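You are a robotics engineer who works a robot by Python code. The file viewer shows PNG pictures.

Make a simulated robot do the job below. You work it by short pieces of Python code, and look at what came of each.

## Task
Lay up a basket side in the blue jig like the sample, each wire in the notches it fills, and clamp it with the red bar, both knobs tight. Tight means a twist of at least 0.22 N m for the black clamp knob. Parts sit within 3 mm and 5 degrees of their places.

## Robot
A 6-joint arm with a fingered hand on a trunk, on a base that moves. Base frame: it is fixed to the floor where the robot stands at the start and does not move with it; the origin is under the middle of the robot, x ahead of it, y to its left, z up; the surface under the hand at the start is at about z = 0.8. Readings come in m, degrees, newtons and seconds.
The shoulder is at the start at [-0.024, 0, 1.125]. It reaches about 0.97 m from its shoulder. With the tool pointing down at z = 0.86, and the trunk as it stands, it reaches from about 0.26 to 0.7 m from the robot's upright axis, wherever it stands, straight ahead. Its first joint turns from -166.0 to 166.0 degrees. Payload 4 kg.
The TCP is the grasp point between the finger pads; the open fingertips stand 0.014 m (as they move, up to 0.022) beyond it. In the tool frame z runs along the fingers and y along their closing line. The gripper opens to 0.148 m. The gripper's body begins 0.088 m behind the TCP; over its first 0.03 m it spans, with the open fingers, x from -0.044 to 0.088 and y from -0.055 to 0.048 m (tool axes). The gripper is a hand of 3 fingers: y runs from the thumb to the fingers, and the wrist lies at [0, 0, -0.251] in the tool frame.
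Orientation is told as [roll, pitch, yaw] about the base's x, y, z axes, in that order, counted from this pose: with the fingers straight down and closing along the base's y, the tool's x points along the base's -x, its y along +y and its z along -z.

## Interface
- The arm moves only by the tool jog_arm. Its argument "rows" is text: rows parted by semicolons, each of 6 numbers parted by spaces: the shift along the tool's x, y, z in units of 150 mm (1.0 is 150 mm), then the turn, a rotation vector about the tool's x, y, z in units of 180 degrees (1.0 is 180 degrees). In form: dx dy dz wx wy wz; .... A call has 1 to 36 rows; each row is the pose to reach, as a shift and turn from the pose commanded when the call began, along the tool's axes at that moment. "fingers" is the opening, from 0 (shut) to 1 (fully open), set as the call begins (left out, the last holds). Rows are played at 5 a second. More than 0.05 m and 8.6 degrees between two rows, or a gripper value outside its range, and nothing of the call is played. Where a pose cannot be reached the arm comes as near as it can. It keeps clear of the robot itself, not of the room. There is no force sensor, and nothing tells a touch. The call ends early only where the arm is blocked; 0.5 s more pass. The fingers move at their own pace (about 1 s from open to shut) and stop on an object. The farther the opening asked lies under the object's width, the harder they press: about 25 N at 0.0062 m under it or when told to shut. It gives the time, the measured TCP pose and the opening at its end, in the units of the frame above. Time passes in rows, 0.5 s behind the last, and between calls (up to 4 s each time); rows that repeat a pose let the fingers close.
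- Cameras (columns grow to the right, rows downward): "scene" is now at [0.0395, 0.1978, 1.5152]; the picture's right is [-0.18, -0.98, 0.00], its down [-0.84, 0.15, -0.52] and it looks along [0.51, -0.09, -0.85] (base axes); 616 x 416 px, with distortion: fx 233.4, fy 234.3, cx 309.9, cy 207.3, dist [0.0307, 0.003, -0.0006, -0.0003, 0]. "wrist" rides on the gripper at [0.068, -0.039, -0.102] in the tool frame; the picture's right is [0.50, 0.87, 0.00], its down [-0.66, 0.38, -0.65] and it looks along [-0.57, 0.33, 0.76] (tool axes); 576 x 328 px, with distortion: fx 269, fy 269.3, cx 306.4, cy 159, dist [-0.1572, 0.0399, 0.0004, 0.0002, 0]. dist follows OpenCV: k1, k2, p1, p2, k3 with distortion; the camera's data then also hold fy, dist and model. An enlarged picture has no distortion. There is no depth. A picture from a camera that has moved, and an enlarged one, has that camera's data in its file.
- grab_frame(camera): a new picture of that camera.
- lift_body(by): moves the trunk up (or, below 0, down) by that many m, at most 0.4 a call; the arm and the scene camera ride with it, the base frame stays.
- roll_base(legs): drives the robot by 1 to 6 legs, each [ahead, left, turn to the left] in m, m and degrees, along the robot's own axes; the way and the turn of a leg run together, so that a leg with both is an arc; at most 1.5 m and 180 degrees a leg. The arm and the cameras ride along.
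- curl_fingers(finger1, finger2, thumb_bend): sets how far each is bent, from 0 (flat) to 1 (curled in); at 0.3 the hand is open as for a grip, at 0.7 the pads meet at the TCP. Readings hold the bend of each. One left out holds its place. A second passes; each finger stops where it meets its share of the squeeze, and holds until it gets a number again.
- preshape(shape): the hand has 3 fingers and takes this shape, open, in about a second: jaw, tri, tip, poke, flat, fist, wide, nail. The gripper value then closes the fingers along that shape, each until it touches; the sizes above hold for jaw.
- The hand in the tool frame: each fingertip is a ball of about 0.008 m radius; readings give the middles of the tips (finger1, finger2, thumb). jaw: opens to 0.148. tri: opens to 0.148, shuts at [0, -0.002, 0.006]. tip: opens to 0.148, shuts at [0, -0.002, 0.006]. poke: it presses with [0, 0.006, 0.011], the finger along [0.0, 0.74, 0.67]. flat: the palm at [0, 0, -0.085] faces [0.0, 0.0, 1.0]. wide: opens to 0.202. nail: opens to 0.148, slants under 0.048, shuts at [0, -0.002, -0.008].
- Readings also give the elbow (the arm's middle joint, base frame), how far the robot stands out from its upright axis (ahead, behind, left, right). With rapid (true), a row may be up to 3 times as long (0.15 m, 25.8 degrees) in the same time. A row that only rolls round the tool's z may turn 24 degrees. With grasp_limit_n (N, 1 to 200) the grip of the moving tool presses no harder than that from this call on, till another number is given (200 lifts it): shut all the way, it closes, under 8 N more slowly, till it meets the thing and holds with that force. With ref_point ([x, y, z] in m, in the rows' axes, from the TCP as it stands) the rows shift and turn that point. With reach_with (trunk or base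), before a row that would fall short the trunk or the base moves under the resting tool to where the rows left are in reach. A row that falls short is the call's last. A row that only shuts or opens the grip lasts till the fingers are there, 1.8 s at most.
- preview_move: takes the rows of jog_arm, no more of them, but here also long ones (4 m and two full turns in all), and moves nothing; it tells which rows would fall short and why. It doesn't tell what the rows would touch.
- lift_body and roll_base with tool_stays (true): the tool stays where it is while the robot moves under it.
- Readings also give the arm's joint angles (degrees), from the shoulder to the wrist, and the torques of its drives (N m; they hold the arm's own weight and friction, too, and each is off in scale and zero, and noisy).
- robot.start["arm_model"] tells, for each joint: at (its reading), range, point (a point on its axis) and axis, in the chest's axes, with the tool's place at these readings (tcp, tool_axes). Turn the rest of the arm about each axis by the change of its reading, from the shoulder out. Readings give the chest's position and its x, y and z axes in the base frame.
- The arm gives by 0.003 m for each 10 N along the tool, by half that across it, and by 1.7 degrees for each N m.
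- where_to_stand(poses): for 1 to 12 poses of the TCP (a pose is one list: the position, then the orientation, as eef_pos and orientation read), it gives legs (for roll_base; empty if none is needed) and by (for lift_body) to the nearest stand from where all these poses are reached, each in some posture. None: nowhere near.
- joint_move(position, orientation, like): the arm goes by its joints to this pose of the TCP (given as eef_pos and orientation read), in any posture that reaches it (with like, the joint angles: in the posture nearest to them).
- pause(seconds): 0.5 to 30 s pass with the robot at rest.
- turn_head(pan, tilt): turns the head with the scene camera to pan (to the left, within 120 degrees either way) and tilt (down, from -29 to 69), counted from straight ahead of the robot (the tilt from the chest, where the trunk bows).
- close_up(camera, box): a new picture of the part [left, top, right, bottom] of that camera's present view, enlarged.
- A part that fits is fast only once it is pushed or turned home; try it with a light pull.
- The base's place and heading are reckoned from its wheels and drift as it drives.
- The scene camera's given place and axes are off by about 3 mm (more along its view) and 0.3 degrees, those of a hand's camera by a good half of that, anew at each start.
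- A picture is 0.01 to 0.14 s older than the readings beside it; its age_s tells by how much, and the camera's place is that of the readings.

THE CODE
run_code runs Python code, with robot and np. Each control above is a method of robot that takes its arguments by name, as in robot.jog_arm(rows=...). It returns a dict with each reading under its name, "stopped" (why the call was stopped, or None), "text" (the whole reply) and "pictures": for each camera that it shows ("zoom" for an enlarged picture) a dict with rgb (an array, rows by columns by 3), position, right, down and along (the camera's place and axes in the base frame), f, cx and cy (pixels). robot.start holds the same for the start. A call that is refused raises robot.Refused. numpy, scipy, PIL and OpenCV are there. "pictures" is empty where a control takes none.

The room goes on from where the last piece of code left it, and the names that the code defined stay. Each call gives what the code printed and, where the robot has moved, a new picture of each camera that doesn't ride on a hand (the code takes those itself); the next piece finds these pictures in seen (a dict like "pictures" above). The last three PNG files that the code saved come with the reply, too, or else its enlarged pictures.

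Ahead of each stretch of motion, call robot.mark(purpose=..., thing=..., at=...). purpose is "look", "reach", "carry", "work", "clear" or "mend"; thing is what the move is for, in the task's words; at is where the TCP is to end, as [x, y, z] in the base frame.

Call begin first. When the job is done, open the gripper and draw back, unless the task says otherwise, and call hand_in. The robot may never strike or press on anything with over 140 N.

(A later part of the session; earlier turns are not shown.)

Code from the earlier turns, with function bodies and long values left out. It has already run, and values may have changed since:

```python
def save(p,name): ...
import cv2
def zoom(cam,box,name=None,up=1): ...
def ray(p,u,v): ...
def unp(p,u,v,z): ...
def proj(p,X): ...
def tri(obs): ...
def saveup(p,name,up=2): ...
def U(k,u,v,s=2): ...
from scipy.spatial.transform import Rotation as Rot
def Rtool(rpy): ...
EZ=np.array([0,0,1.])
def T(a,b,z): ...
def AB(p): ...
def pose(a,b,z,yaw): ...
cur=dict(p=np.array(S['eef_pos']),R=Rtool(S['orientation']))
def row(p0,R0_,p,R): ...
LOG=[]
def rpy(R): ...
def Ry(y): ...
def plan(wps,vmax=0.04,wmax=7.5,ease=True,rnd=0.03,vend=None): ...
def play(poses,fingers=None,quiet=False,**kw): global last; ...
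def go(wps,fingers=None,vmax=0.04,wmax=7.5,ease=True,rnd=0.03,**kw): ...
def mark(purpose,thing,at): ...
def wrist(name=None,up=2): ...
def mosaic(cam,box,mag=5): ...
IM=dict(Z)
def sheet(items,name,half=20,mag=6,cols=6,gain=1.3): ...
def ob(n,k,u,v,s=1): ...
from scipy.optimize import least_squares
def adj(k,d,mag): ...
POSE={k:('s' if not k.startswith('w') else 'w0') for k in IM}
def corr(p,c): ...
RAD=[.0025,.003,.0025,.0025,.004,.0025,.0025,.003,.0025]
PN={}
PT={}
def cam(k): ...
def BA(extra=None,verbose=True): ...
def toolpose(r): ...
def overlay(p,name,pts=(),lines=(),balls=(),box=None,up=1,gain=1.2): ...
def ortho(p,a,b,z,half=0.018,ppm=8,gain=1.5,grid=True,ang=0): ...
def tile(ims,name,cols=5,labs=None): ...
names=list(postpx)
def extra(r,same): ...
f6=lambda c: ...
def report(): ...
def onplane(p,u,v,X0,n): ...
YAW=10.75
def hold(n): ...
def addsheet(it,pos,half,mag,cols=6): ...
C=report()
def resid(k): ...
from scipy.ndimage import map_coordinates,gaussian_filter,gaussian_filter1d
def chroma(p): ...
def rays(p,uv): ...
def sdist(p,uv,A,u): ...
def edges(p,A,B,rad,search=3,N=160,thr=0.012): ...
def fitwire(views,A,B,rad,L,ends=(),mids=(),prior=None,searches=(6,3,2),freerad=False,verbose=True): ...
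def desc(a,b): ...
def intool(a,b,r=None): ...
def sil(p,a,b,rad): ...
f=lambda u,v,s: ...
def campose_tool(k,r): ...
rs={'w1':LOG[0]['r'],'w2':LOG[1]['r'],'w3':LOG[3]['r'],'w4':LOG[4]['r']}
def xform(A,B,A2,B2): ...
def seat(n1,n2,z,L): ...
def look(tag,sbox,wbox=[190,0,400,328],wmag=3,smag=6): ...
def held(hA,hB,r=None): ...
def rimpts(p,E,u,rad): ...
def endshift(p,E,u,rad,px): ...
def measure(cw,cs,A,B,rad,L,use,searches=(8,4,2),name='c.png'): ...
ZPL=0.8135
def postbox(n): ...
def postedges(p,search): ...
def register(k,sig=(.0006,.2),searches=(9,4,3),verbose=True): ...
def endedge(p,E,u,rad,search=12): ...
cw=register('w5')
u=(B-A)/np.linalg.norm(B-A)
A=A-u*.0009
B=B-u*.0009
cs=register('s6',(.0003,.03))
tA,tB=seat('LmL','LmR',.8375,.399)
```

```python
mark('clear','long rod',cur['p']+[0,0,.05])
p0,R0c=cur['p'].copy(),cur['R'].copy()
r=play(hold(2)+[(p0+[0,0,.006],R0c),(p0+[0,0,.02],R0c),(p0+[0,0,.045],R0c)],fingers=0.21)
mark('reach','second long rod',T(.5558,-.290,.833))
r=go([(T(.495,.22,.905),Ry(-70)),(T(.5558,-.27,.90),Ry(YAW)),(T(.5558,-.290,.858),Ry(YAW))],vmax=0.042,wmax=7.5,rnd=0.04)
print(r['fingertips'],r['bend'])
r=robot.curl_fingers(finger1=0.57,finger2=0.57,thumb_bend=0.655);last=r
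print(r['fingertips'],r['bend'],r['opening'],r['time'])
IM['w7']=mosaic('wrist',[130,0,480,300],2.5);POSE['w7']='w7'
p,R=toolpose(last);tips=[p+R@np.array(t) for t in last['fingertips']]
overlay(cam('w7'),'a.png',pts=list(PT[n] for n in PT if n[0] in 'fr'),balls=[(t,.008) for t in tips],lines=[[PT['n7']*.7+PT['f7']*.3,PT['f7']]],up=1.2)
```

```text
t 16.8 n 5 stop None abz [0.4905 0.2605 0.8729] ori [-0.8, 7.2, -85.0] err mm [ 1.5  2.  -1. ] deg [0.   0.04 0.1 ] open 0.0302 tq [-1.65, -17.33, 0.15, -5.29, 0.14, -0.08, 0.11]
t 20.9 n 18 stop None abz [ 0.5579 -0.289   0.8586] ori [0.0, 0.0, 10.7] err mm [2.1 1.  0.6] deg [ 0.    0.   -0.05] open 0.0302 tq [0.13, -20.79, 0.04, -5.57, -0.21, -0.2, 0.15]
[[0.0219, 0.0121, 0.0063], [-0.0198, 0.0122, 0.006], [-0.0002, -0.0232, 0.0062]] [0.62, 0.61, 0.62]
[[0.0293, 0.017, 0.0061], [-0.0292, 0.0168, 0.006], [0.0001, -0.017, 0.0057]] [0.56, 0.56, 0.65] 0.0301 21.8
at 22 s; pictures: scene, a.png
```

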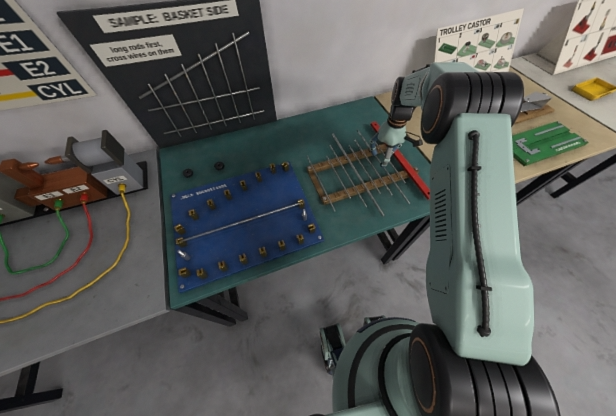

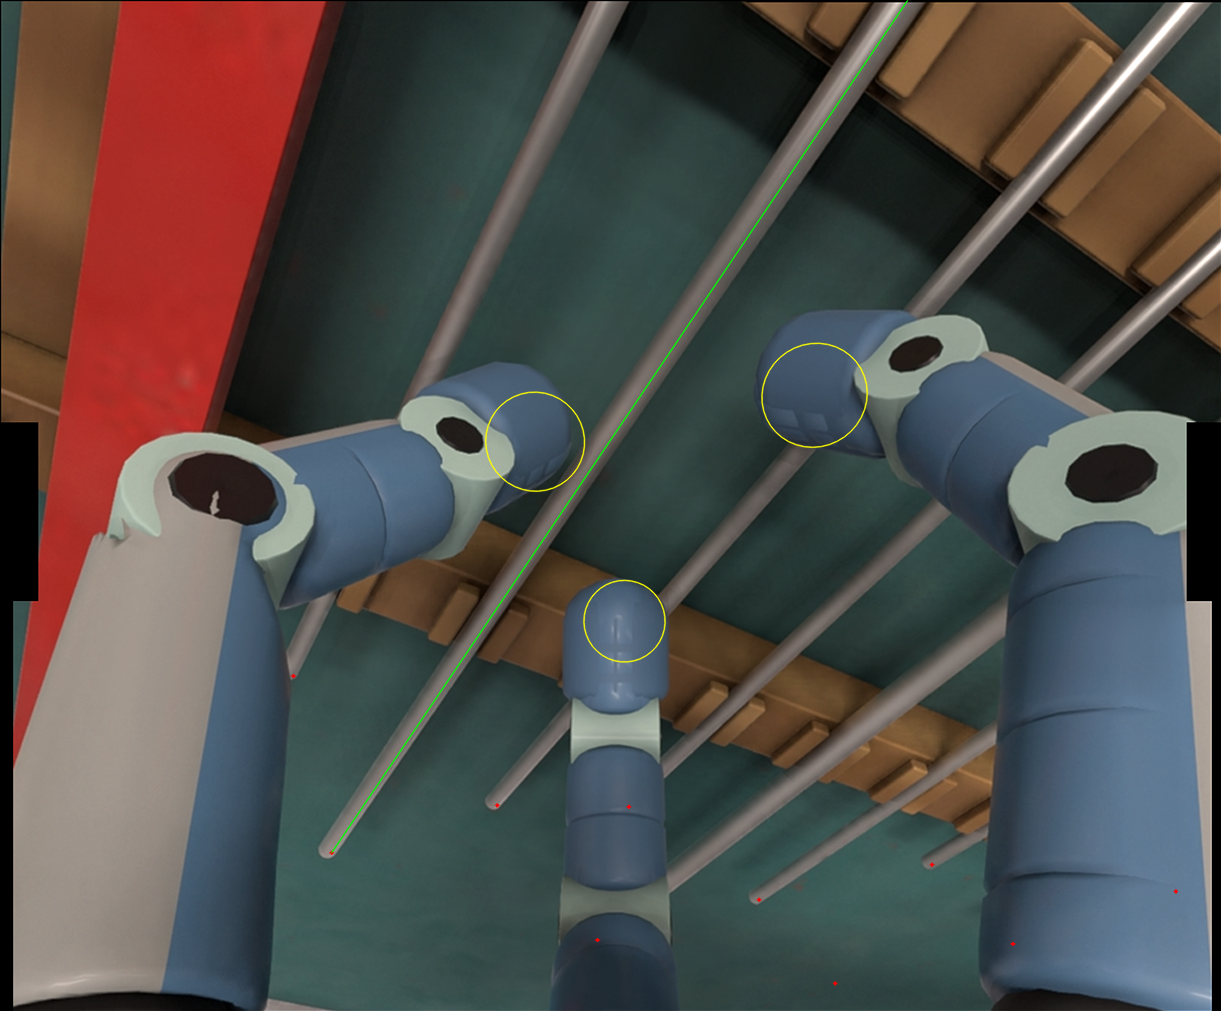

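```python
p,R=toolpose(last)
print(last['eef_pos'],last['orientation'],AB(last['eef_pos']),LOG[-1]['r']['eef_pos'],LOG[-1]['r']['orientation'])
print('cam in tool',R.T@(IM['w7']['position']-p),R.T@IM['w7']['along'],R.T@IM['w7']['right'])
for k in rs:
    p_,R_=toolpose(rs[k]);print(k,R_.T@(IM[k]['position']-p_),R_.T@IM[k]['along'],R_.T@IM[k]['right'])
print(last['text'])
```

```text
[0.6014, -0.1812, 0.8588] [0.0, 0.0, 10.7] [ 0.5578 -0.2887  0.8588] [0.6015, -0.1814, 0.8586] [0.0, 0.0, 10.7]
cam in tool [ 0.0682 -0.0405 -0.1025] [-0.5662  0.3261  0.7571] [0.4992 0.8665 0.    ]
w1 [ 0.0683 -0.0381 -0.1021] [-0.5662  0.327   0.7566] [0.5005 0.8657 0.0004]
w2 [ 0.0672 -0.0389 -0.1027] [-0.5662  0.3256  0.7572] [0.4997 0.8662 0.0012]
w3 [ 0.068  -0.0377 -0.1018] [-0.5678  0.3267  0.7555] [ 0.4982  0.867  -0.0007]
w4 [ 0.068  -0.0397 -0.1016] [-0.5673  0.3265  0.7561] [0.5007 0.8656 0.0019]
time: 21.8
eef_pos: [0.6014, -0.1812, 0.8588]
orientation: [0.0, 0.0, 10.7]
opening: 0.0301
shape: fingers
bend: [0.56, 0.56, 0.65]
fingertips: [[0.0293, 0.017, 0.0061], [-0.0292, 0.0168, 0.006], [0.0001, -0.017, 0.0057]]
joint angles: [16.3, 53.5, 0.0, 63.7, 2.5, 55.6, -118.3]
joint torques: [0.05, -20.09, 0.2, -6.14, -0.08, -0.1, 0.04]
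elbow: [0.3072, -0.089, 1.277]
trunk travel left (down, up): [-0.275, 0.042]
robot x, y, heading: [0.0005, -0.0006, -0.2]
stands out: [0.661, 0.278, 0.345, 0.26]
chest position: [-0.0542, -0.0001, 1.1303]
chest axes: [[0.9912, 0.0, -0.1322], [0.0, 1.0, 0.0], [0.1322, 0.0, 0.9912]]
head pan, tilt: [-10.3, 58.6]
at 22 s; pictures: none, as the robot has not moved
```

```python
mr=np.array([.5,.8660254,0]);ma=np.array([-.5666,.3271,.7563]);ma/=np.linalg.norm(ma);MB=np.stack([mr,np.cross(ma,mr),ma],1);MP=np.array([.0679,-.0392,-.1021])
def toolpic(p):
    B_=np.stack([p['right'],p['down'],p['along']],1).astype(float);u_,_,vt=np.linalg.svd(B_);R=u_@vt@MB.T
    return np.array(p['position'])-R@MP,R
def tooltrue(k): return toolpic(corr(IM[k],PN.get(POSE[k],np.zeros(6))))
for k,i in [('w1',0),('w2',1),('w3',3),('w4',4),('w5',5),('w7',8)]:
    p,R=toolpic(IM[k]);pc,Rc=LOG[i]['cmd'];pr,Rr=toolpose(LOG[i]['r'])
    print(k,'pic-cmd',np.round(AB(p-pc)*1e3,1),np.degrees(Rot.from_matrix(R@Rc.T).as_rotvec()).round(2),'read-cmd',np.round(AB(pr-pc)*1e3,1),np.degrees(Rot.from_matrix(Rr@Rc.T).as_rotvec()).round(2))
p,R=tooltrue('w7');tips=[p+R@np.array(t) for t in last['fingertips']]
overlay(cam('w7'),'a.png',balls=[(t,.008) for t in tips],box=[300,200,850,700],up=2)
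c=cam('w7')
for i in (6,7,8):
    fitwire([c],PT['n%d'%i],PT['f%d'%i],RAD[i]+.00005,np.linalg.norm(PT['n%d'%i]-PT['f%d'%i]),prior=1e-4,searches=(10,4,2));desc(PT['n%d'%i],PT['f%d'%i])
```

```text
w1 pic-cmd [-0.8  0.1 -0.5] [-0.14 -0.01  0.23] read-cmd [-0.3 -0.9 -0.5] [-0.1  -0.02  0.2 ]
w2 pic-cmd [ 1.   0.3 -0.1] [-0.19 -0.1   0.08] read-cmd [ 0.3  0.3 -0.6] [-0.08 -0.12  0.1 ]
w3 pic-cmd [0.3 1.5 0.1] [-0.01 -0.14 -0.07] read-cmd [0.2 0.  0.4] [-0.08 -0.12  0.05]
w4 pic-cmd [ 0.6 -1.1 -0.3] [-0.12  0.26  0.2 ] read-cmd [ 1.2 -1.1  0.2] [-0.04  0.2   0.15]
w5 pic-cmd [-0.4 -0.8 -0. ] [0.23 0.01 0.34] read-cmd [0.  0.2 0.7] [0.24 0.14 0.37]
w7 pic-cmd [ 1.6 -0.2  1.1] [-0.04  0.05 -0.11] read-cmd [2.1 1.  0.6] [ 0.    0.   -0.05]
  edges 177 med 0.0 mad 0.23;  rad 0.00255
  A [ 0.4099 -0.2528  0.8273] B [ 0.7017 -0.2575  0.8356] mid [ 0.5558 -0.2552  0.8315] yaw 9.69 pitch 1.61
  A [ 0.4098 -0.2513  0.8265] B [ 0.7018 -0.2505  0.8265] mid [ 0.5558 -0.2509  0.8265] yaw 10.77 pitch 0.0
  edges 203 med -0.01 mad 0.23;  rad 0.00305
  A [ 0.3566 -0.2873  0.8252] B [ 0.755  -0.2903  0.8339] mid [ 0.5558 -0.2888  0.8295] yaw 10.18 pitch 1.24
  A [ 0.3565 -0.2876  0.827 ] B [ 0.755  -0.2865  0.827 ] mid [ 0.5558 -0.287   0.827 ] yaw 10.76 pitch 0.0
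  edges 152 med -0.01 mad 0.2;  rad 0.00255
  A [ 0.4398 -0.3234  0.8227] B [ 0.6717 -0.324   0.8285] mid [ 0.5557 -0.3237  0.8256] yaw 10.47 pitch 1.42
  A [ 0.4397 -0.3228  0.8265] B [ 0.6718 -0.3222  0.8265] mid [ 0.5557 -0.3225  0.8265] yaw 10.76 pitch -0.0
at 22 s; pictures: a.png
```

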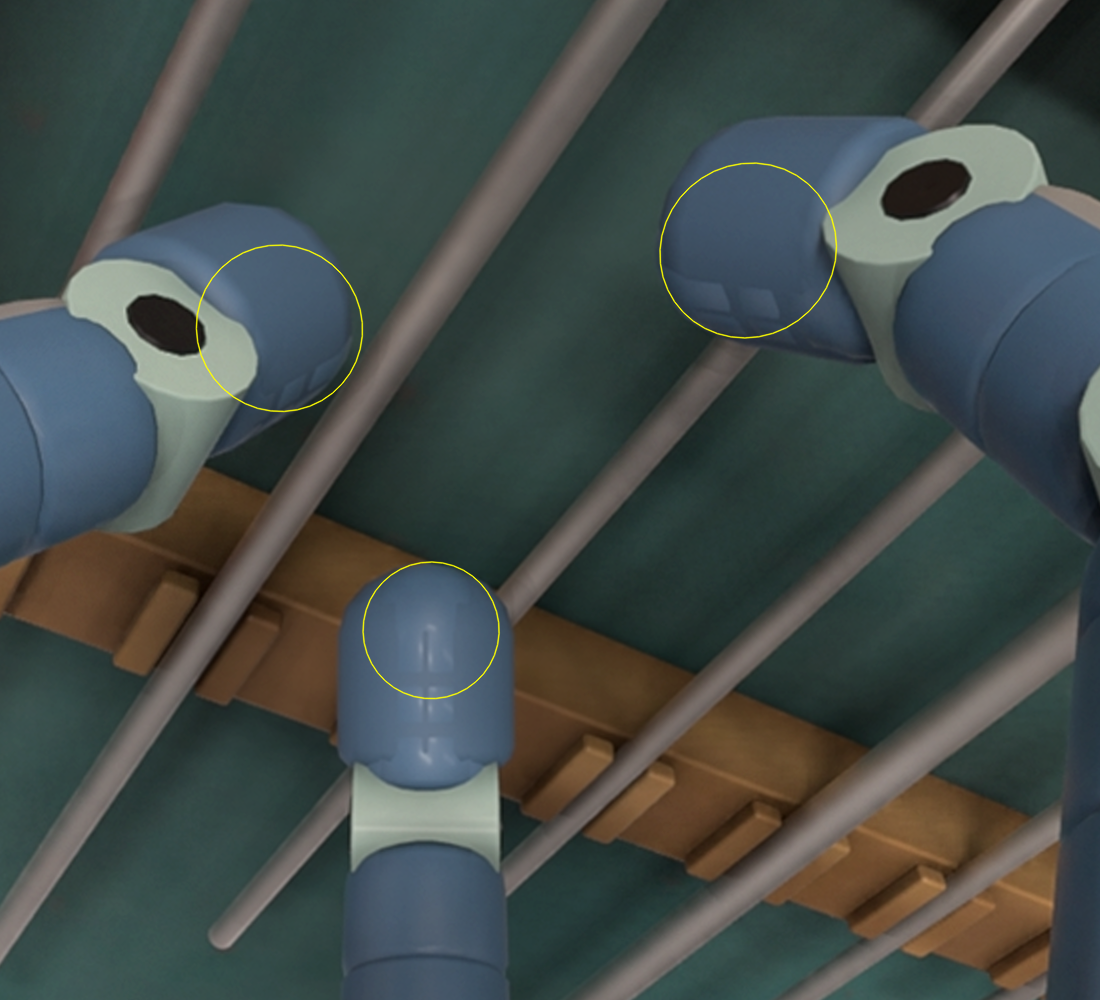

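```python
r=go([(T(.5545,-.2907,.8313),Ry(YAW))],vmax=0.012,grasp_limit_n=8)
def curl(f,t):
    global last
    r=robot.curl_fingers(finger1=f,finger2=f,thumb_bend=t);last=r
    print('curl t',r['time'],r['fingertips'],r['bend'],r['opening'],r['stopped']);return r
r=curl(0.60,0.72)
IM['w8']=mosaic('wrist',[170,0,440,300],3);POSE['w8']='w8'
p,R=tooltrue('w8');tips=[p+R@np.array(t) for t in last['fingertips']];print(AB(p))
overlay(cam('w8'),'a.png',pts=list(PT[n] for n in PT if n[0] in 'fr'),balls=[(t,.008) for t in tips],lines=sil(cam('w8'),PT['n7'],PT['f7'],.003),up=1.1)
```

```text
t 23.1 n 5 stop None abz [ 0.5541 -0.2888  0.8311] ori [0.0, 0.0, 10.7] err mm [-0.4  1.9 -0.2] deg [ 0.    0.   -0.05] open 0.0303 tq [0.36, -20.52, -0.12, -5.77, -0.08, -0.18, 0.11]
curl t 24.1 [[0.0242, 0.0138, 0.006], [-0.0242, 0.0139, 0.0067], [-0.0003, -0.0061, 0.0048]] [0.59, 0.59, 0.71] 0.0163 None
[ 0.5548 -0.2894  0.8309]
at 24 s; pictures: scene, a.png
```

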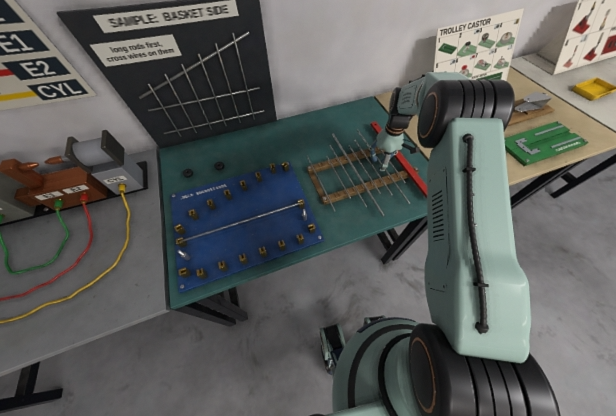

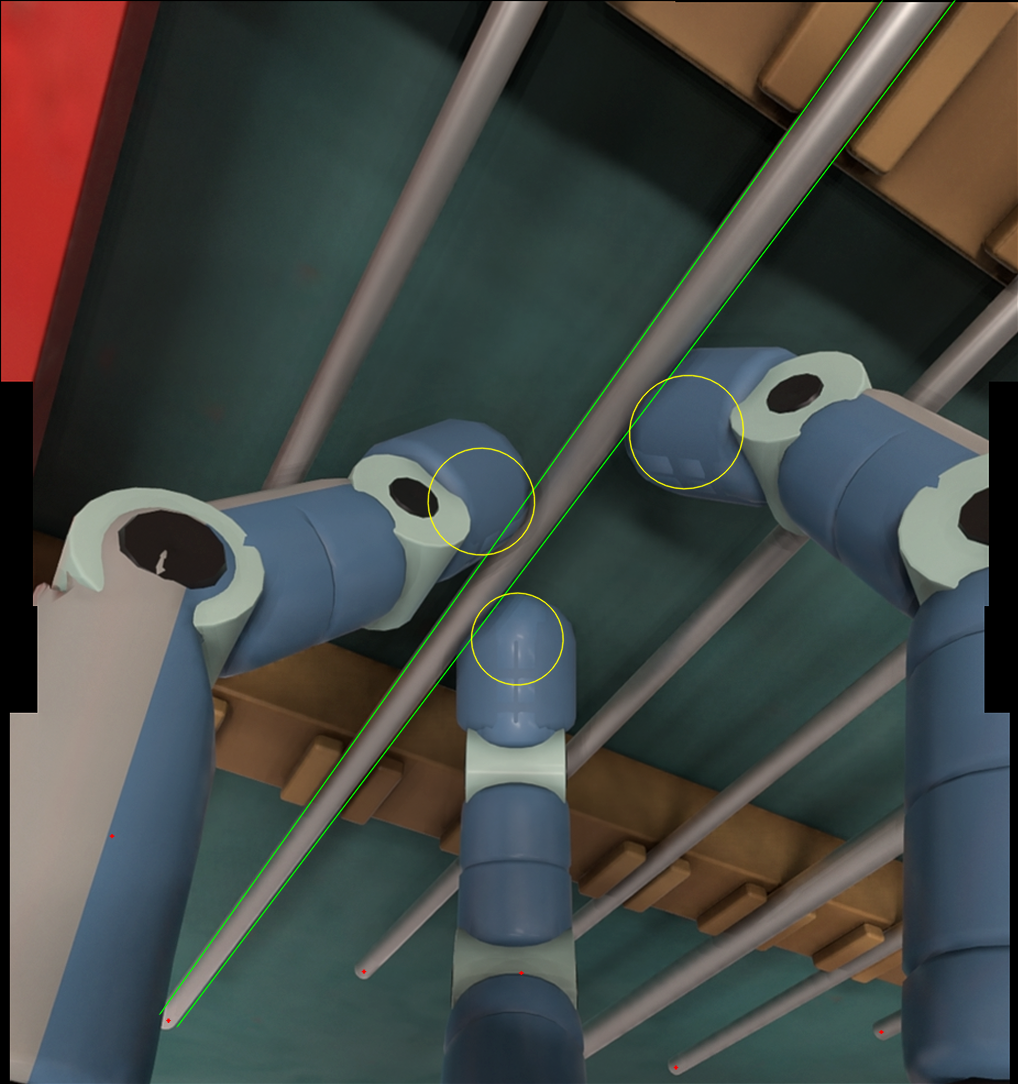

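```python
z=zoom('wrist',[270,95,380,200],'a.png',2.5)
```

```text
at 24 s; pictures: a.png
```

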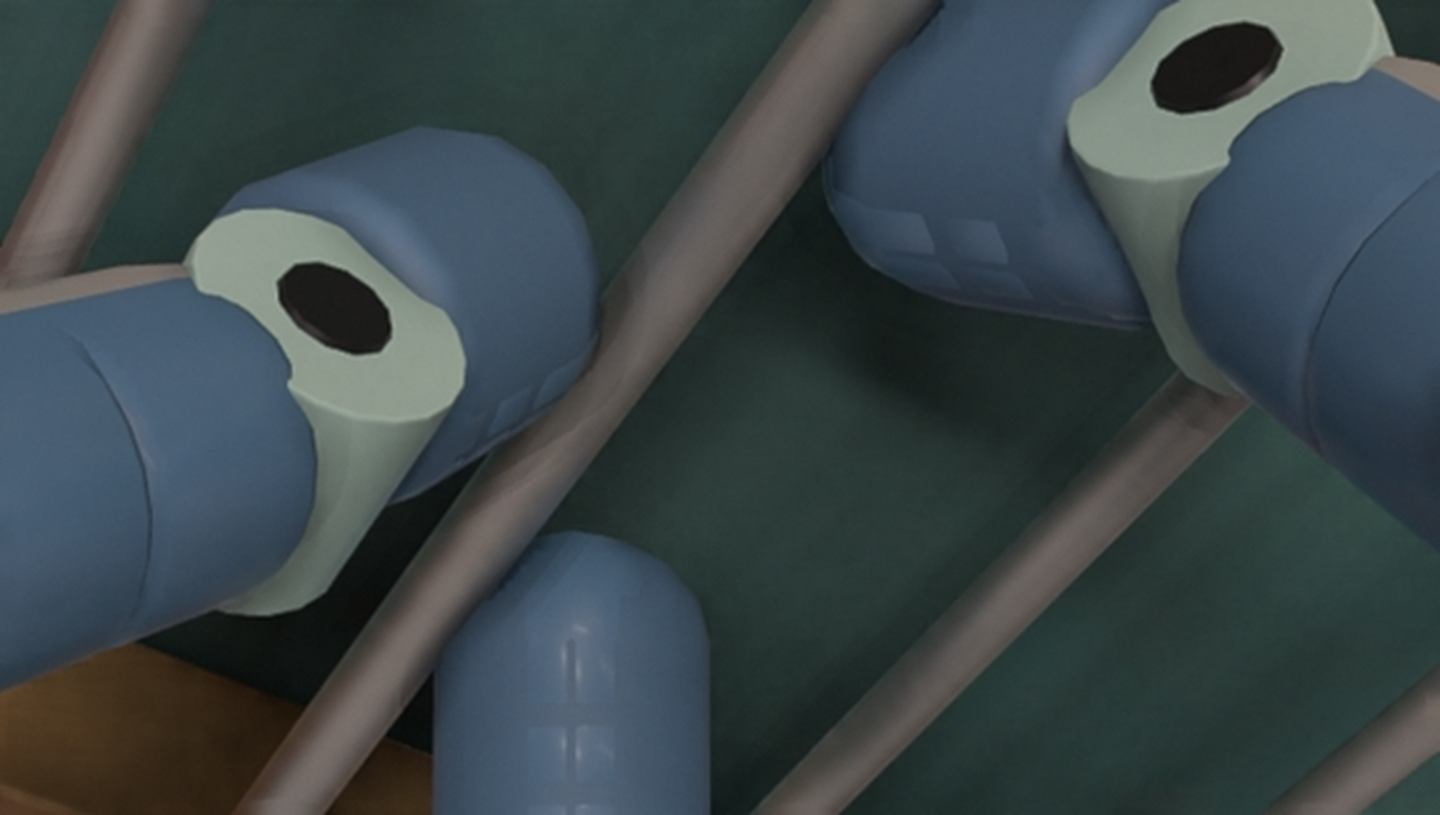

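```python
mark('carry','second long rod',T(.382,.2602,.842))
p,R=tooltrue('w8');hA,hB=R.T@(PT['n7']-p),R.T@(PT['f7']-p);print(hA,hB)
r=go([(cur['p']+[0,0,.025],cur['R'])],vmax=0.012)
print(r['fingertips'],r['bend'])
IM['w9']=mosaic('wrist',[170,0,440,300],3);POSE['w9']='w9'
p,R=tooltrue('w9');A,B=p+R@hA,p+R@hB
overlay(cam('w9'),'a.png',pts=[B],lines=sil(cam('w9'),A,B,.003),up=1.0)
```

```text
[0.1983 0.0022 0.0039] [-0.2002  0.0026  0.0039]
t 25.3 n 5 stop None abz [ 0.5545 -0.2911  0.8558] ori [0.0, 0.0, 10.7] err mm [ 0.  -0.4 -0.5] deg [ 0.    0.   -0.05] open 0.0132 tq [0.23, -19.93, -0.04, -6.16, -0.08, -0.02, 0.08]
[[0.0219, 0.0131, 0.0058], [-0.0229, 0.0132, 0.0053], [-0.0005, -0.0042, 0.0044]] [0.6, 0.6, 0.72]
at 25 s; pictures: scene, a.png
```

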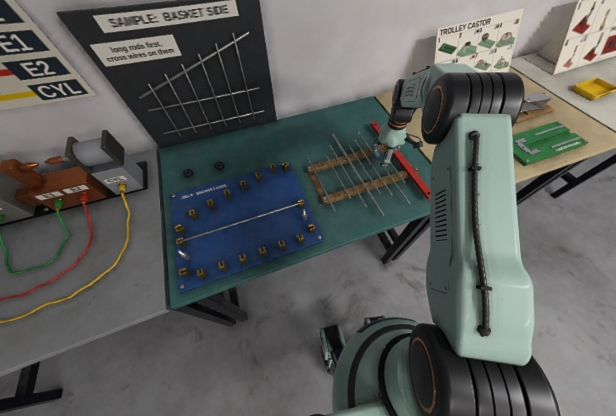

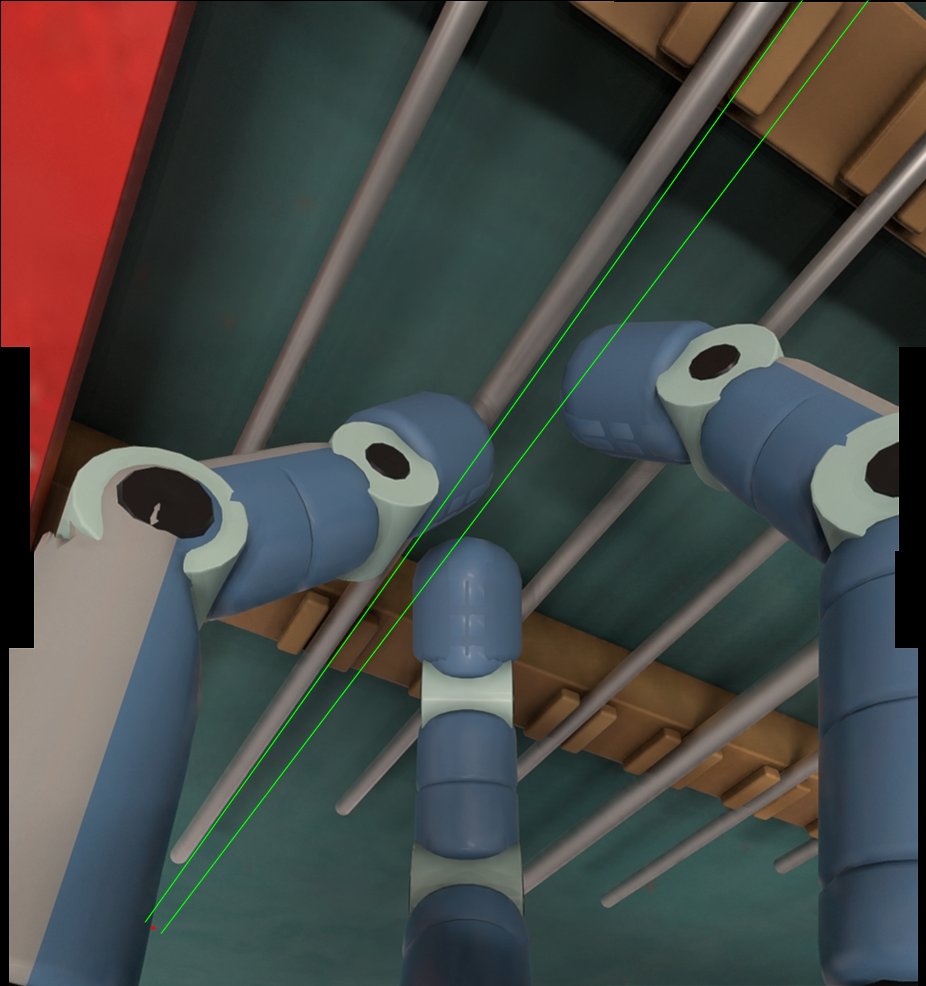

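```python
mark('mend','second long rod',T(.5548,-.2895,.829))
r=curl(0.57,0.655)
r=go([(T(.5548,-.2898,.829),Ry(YAW))],vmax=0.012,grasp_limit_n=6)
print(r['fingertips'])
IM['w10']=mosaic('wrist',[170,0,440,300],3);POSE['w10']='w10'
p,R=tooltrue('w10');tips=[p+R@np.array(t) for t in last['fingertips']];print(AB(p))
overlay(cam('w10'),'a.png',pts=list(PT[n] for n in PT if n[0] in 'fr'),balls=[(t,.008) for t in tips],lines=sil(cam('w10'),PT['n7'],PT['f7'],.003),up=.9)
r=curl(0.64,0.76)
IM['w11']=mosaic('wrist',[170,0,440,300],3);POSE['w11']='w11'
p,R=tooltrue('w11');tips=[p+R@np.array(t) for t in last['fingertips']];print(AB(p))
overlay(cam('w11'),'b.png',pts=list(PT[n] for n in PT if n[0] in 'fr'),balls=[(t,.008) for t in tips],lines=sil(cam('w11'),PT['n7'],PT['f7'],.003),up=.9)
z=zoom('wrist',[270,95,380,200],'c.png',2)
```

```text
curl t 26.5 [[0.0287, 0.0168, 0.0058], [-0.0292, 0.017, 0.0056], [0.0, -0.017, 0.0054]] [0.56, 0.56, 0.65] 0.0296 None
t 27.7 n 5 stop None abz [ 0.5548 -0.289   0.8301] ori [0.0, 0.0, 10.7] err mm [0.  0.8 1.1] deg [ 0.    0.   -0.05] open 0.0295 tq [0.46, -20.14, 0.01, -6.23, -0.01, -0.2, 0.08]
[[0.0287, 0.0168, 0.0058], [-0.0292, 0.017, 0.0056], [0.0, -0.017, 0.0054]]
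[ 0.5558 -0.2892  0.8283]
curl t 29.0 [[0.0223, 0.014, 0.0072], [-0.0222, 0.0139, 0.0066], [0.0005, -0.0059, 0.0027]] [0.6, 0.6, 0.69] 0.0147 None
[ 0.5558 -0.2898  0.8281]
at 29 s; pictures: scene, a.png, b.png, c.png
```

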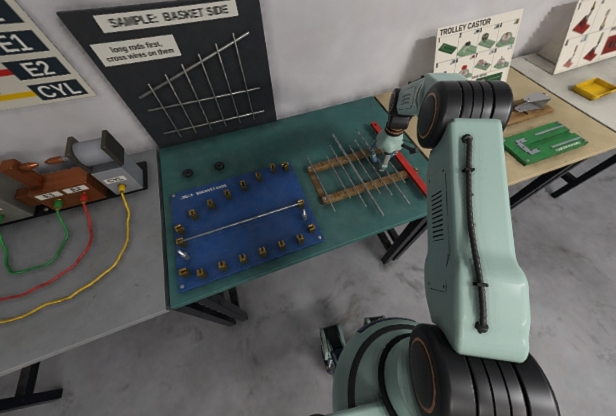

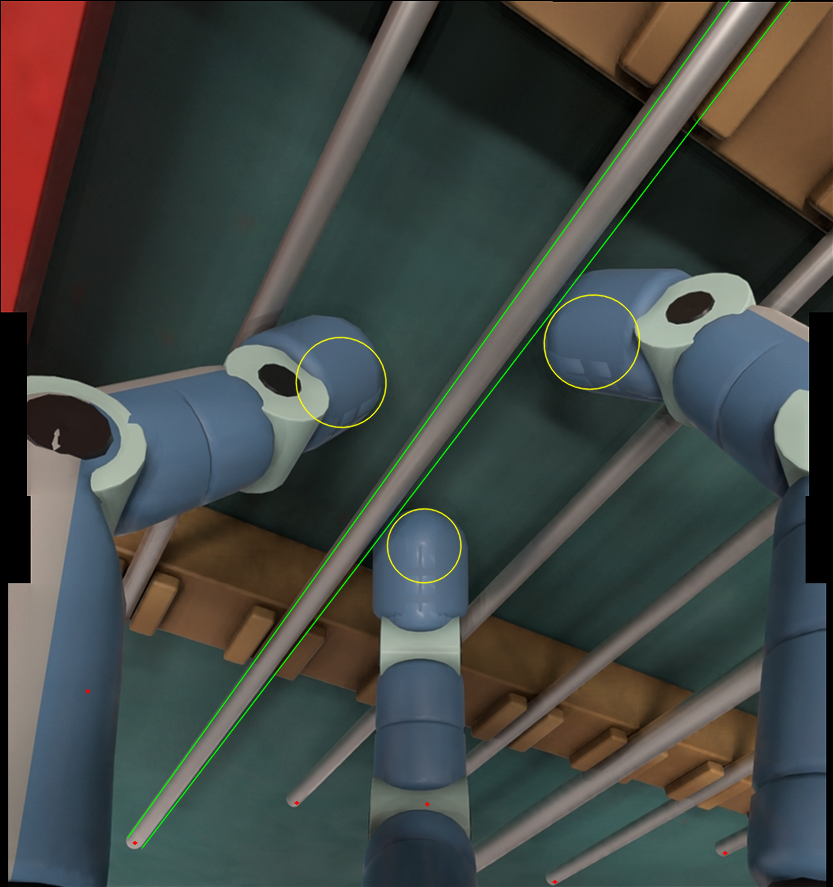

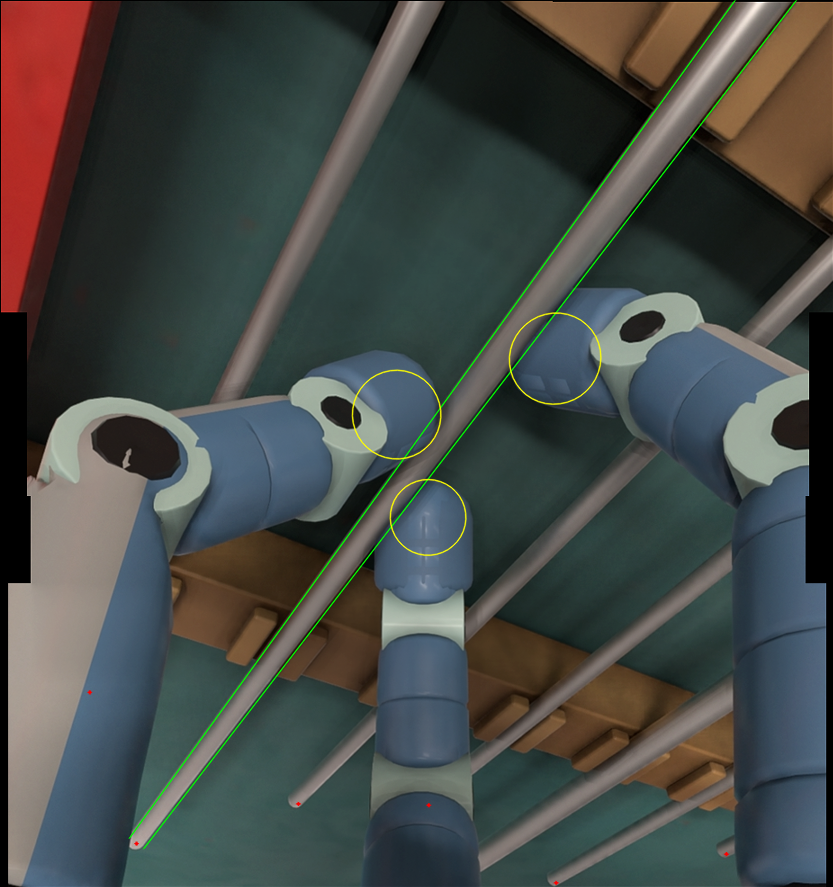

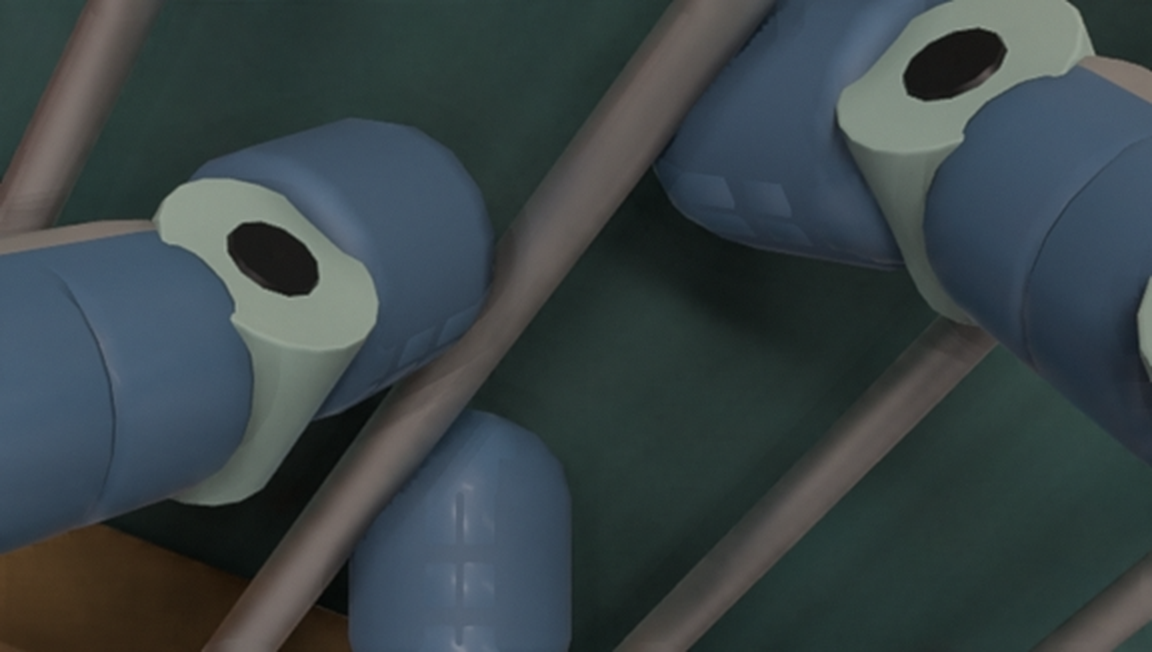

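```python
mark('carry','second long rod',T(.382,.2602,.839))
p,R=tooltrue('w11');hA,hB=R.T@(PT['n7']-p),R.T@(PT['f7']-p);print(hA,hB)
r=go([(cur['p']+[0,0,.025],cur['R'])],vmax=0.012)
print(r['fingertips'],r['bend'])
IM['w12']=mosaic('wrist',[170,0,440,300],3);POSE['w12']='w12'
p,R=tooltrue('w12');A,B=p+R@hA,p+R@hB
overlay(cam('w12'),'a.png',pts=[B],lines=sil(cam('w12'),A,B,.003),up=1.0)
```

```text
[0.1992 0.0027 0.0014] [-0.1992  0.0028  0.0008]
t 30.3 n 5 stop None abz [ 0.5551 -0.2878  0.8534] ori [-0.1, 0.0, 10.7] err mm [ 0.3  2.  -0.6] deg [-0.1  -0.02 -0.05] open 0.0136 tq [0.09, -20.19, 0.2, -6.32, -0.16, -0.02, 0.14]
[[0.0227, 0.0129, 0.0078], [-0.0206, 0.0135, 0.0087], [-0.0002, -0.0042, 0.0035]] [0.6, 0.6, 0.71]
at 30 s; pictures: scene, a.png
```

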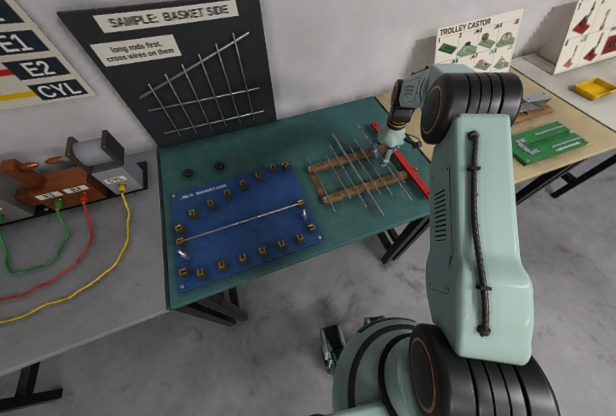

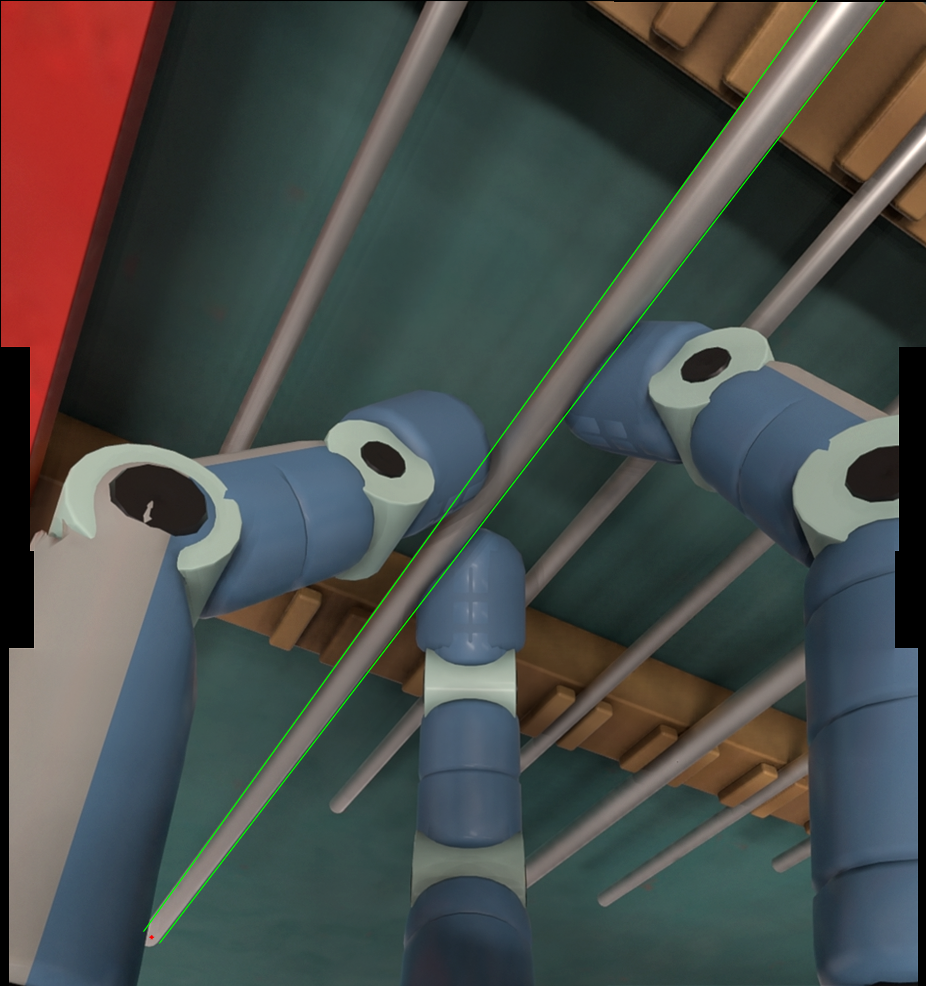

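```python
r=go([(T(.555,-.287,.905),Ry(YAW)),(T(.3813,.2602,.905),Ry(YAW-90)),(T(.3813,.2602,.858),Ry(YAW-90))],vmax=0.04,wmax=6.5,rnd=0.04)
print(r['fingertips'],r['bend'],r['joint angles'])
def look(tag,sbox,wbox=[0,0,576,328],wmag=2.5,smag=6):
    IM['w'+tag]=mosaic('wrist',wbox,wmag);POSE['w'+tag]='w'+tag
    IM['s'+tag]=mosaic('scene',sbox,smag);POSE['s'+tag]='s'
    return register('w'+tag),register('s'+tag,(.0003,.03))
def heldk(k,hA,hB):
    p,R=tooltrue(k);return p+R@hA,p+R@hB
def intoolk(k,a,b):
    p,R=tooltrue(k);a2,b2=R.T@(a-p),R.T@(b-p);print('  in tool',a2,b2,'mid',(a2+b2)/2,' true-cmd',np.round(AB(p-cur['p'])*1e3,1));return a2,b2
cw,cs=look('13',[165,195,330,290])
A,B=heldk('w13',hA,hB);desc(A,B)
overlay(cw,'a.png',pts=[A,B],lines=sil(cw,A,B,.003),up=0.8)
overlay(cs,'b.png',pts=[A,B],lines=sil(cs,A,B,.003),up=1.5)
```

```text
t 34.6 n 19 stop None abz [0.3808 0.2613 0.8555] ori [-0.1, 0.3, -79.2] err mm [-0.5  1.1 -2.5] deg [0.28 0.15 0.05] open 0.0135 tq [-1.69, -14.78, 0.09, -3.95, 0.04, -0.24, 0.06]
[[0.0227, 0.0129, 0.0078], [-0.0206, 0.0135, 0.0087], [-0.0002, -0.0042, 0.0035]] [0.6, 0.6, 0.71] [-42.8, 34.9, 0.0, 109.4, -9.6, 30.5, 40.1]
  reg w13 75 [-0.19  0.37  1.6   0.11  0.09 -0.02] med 0.06 mad 0.31
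  reg s13 131 [ 0.02  0.03  0.17 -0.    0.01 -0.01] med 0.01 mad 0.25
  A [0.3823 0.4585 0.855 ] B [0.3842 0.0601 0.8532] mid [0.3832 0.2593 0.8541] yaw -79.12 pitch -0.26
at 35 s; pictures: scene, a.png, b.png
```

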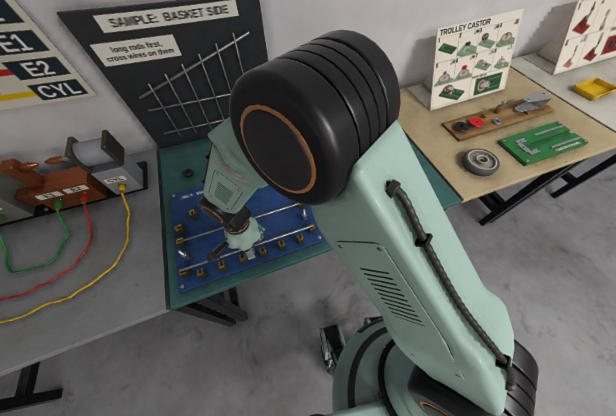

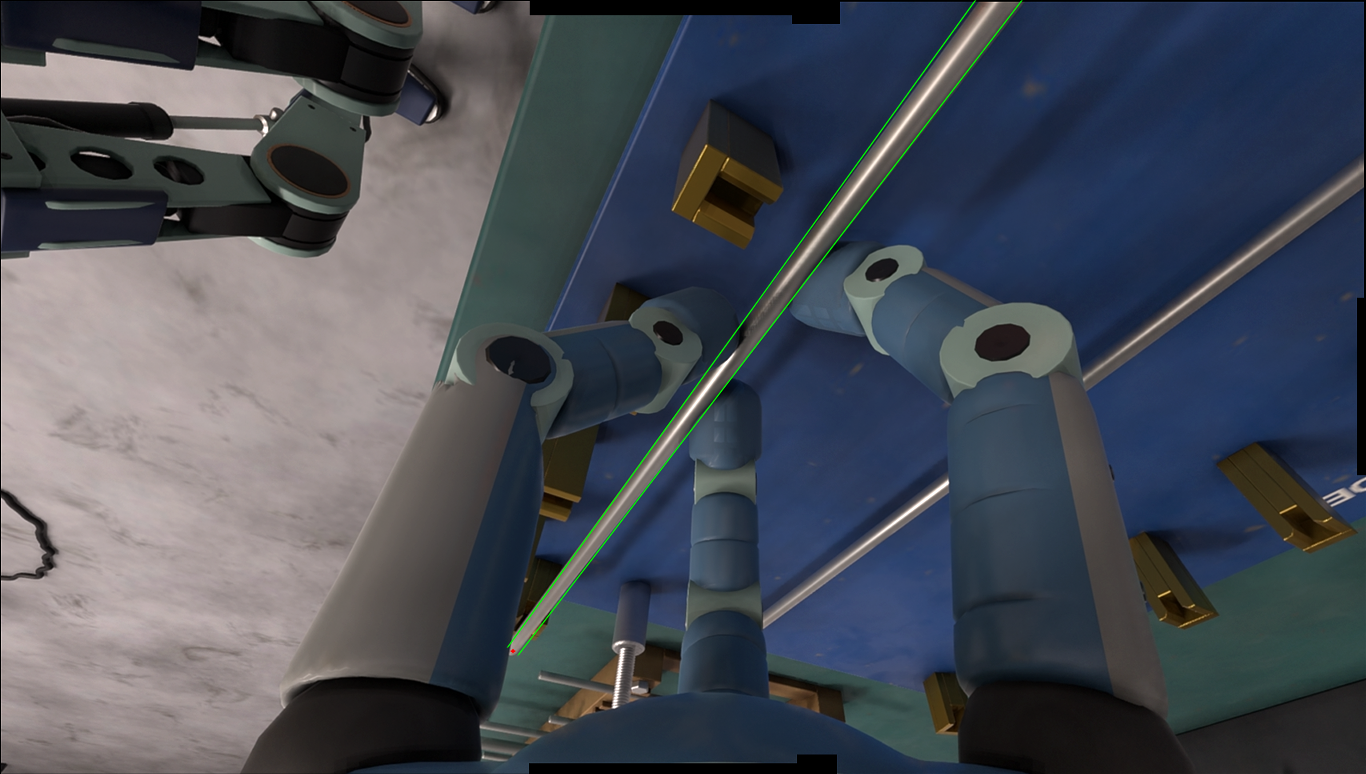

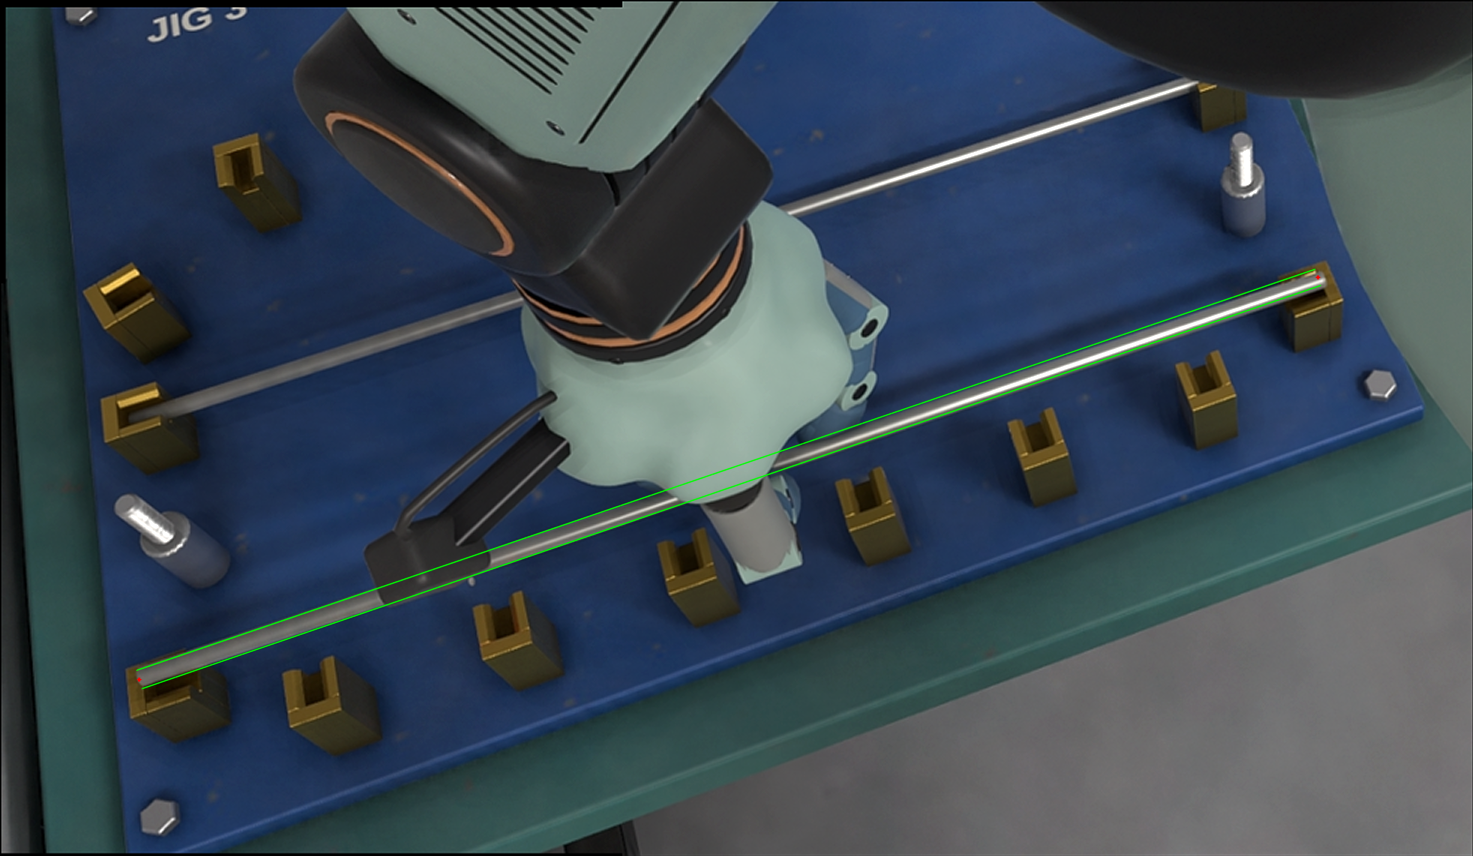

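```python
A,B=measure(cw,cs,A,B,.003,.3995,[(cs,0),(cs,1)],searches=(4,2));hA,hB=intoolk('w13',A,B)
desc(*seat('LnL','LnR',.8375,.3995))
```

```text
end shifts along A->B mm [-5.02  1.73]
  edges 222 med 0.08 mad 0.25;  edges 280 med -0.14 mad 0.14;  rad 0.00328
  A [0.3901 0.4606 0.8393] B [0.3839 0.0614 0.8511] mid [0.387  0.261  0.8452] yaw -80.28 pitch 1.69
  in tool [0.2012 0.0106 0.0171] [-0.198   0.0026  0.0029] mid [0.0016 0.0066 0.01  ]  true-cmd [-0.8 -0.9 -2.8]
  A [0.3843 0.4599 0.8375] B [0.3853 0.0604 0.8375] mid [0.3848 0.2602 0.8375] yaw -79.26 pitch 0.0
at 35 s; pictures: c.png
```

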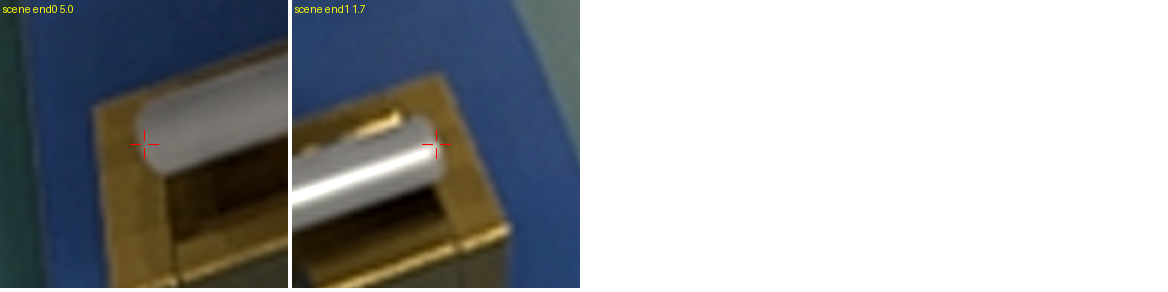

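```python
def measure(views,A,B,rad,L,use,sp=(.003,.0015,.0012),sa=(1.0,0.6),searches=(5,3,2),name='c.png',man=None,sL=.0004):
    """joint fit; sp: prior along, across, up; sa: prior yaw, pitch (deg); use: (cam,end)"""
    c0=(A+B)/2;u0=(B-A)/np.linalg.norm(B-A);e1=np.cross(EZ,u0);e1/=np.linalg.norm(e1);e2=np.cross(u0,e1)
    def un(x):
        u=u0+x[3]*e1+x[4]*e2;u/=np.linalg.norm(u);c=c0+x[0]*u0+x[1]*e1+x[2]*e2;l=L+x[5];return c-u*l/2,c+u*l/2,u
    x=np.zeros(8);sc=np.r_[sp,np.radians(sa),sL,5e-5,1.5e-4]
    def res(x):
        a,b,u=un(x);r=[x/sc]
        for p,e in E:
            if len(e):
                d=(np.abs(sdist(p,e[:,:2],a,u))-rad-x[6]-(x[7] if p['cam']=='scene' else 0))/e[:,3]
                d=np.sign(d)*np.sqrt(np.log1p(d*d));r.append(d/np.sqrt(len(e))*(2.0 if p['cam']=='wrist' else 3.))
        for p,i,px in EN:
            Ee,d=((a,-u),(b,u))[i];q=rimpts(p,Ee,d,rad);t=q[3]-q[2];t/=np.linalg.norm(t)
            r.append([max((q[0]-px)@t,(q[1]-px)@t)/(0.5 if p['cam']=='scene' else 1.0)])
        return np.concatenate(r)
    for it_,s in enumerate(searches):
        a,b,u=un(x);E=[(p,edges(p,a,b,rad+x[6],s)) for p in views];EN=[]
        if it_>0:
            for j,(p,i) in enumerate(use):
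                Ee,d=((a,-u),(b,u))[i];px=np.array(man[j],float) if man and man.get(j) is not None else endedge(p,Ee,d,rad,10)
                if px is not None: EN.append((p,i,px))
        o=least_squares(res,x,x_scale=sc);x=o.x
    a,b,u=un(x);sd=np.sqrt(np.diag(np.linalg.inv(o.jac.T@o.jac)))
    print('  dx mm',(x[:3]*1e3).round(1),'deg',np.degrees(x[3:5]).round(2),'dL,dr',(x[5:]*1e3).round(2),'sd',(sd[:3]*1e3).round(1),np.degrees(sd[3:5]).round(2),'edges',[len(e) for p,e in E],'endres',o.fun[len(o.fun)-len(EN):].round(1),'cost',round(o.cost,1));desc(a,b)
    if EN and name: sheet([('%s end%d %s'%(p['cam'],i,np.round(px,1)),p,*px) for p,i,px in EN],name,half=24,mag=6,cols=4)
    return a,b
hA,hB=np.array([0.1992,0.0035,0.0014]),np.array([-0.1992,0.0035,0.0008])
A,B=heldk('w13',hA,hB)
A,B=measure([cw,cs],A,B,.00303,.3995,[(cs,0),(cs,1)]);hA,hB=intoolk('w13',A,B)
desc(*seat('LnL','LnR',.8375,.3995))
```

```text
dx mm [ 1.1 -0.7 -0.4] deg [-0.27  0.01] dL,dr [0.03 0.01 0.06] sd [0.5 0.4 0.8] [0.24 0.5 ] edges [220, 281] endres [-0.  -0.1] cost 3.2
  A [0.3833 0.458  0.8546] B [0.3832 0.0584 0.8529] mid [0.3833 0.2582 0.8537] yaw -79.4 pitch -0.26
  in tool [0.1986 0.0037 0.0018] [-0.2009  0.0019  0.0011] mid [-0.0011  0.0028  0.0015]  true-cmd [-0.8 -0.9 -2.8]
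  A [0.3843 0.4599 0.8375] B [0.3853 0.0604 0.8375] mid [0.3848 0.2602 0.8375] yaw -79.26 pitch 0.0
at 35 s; pictures: c.png
```

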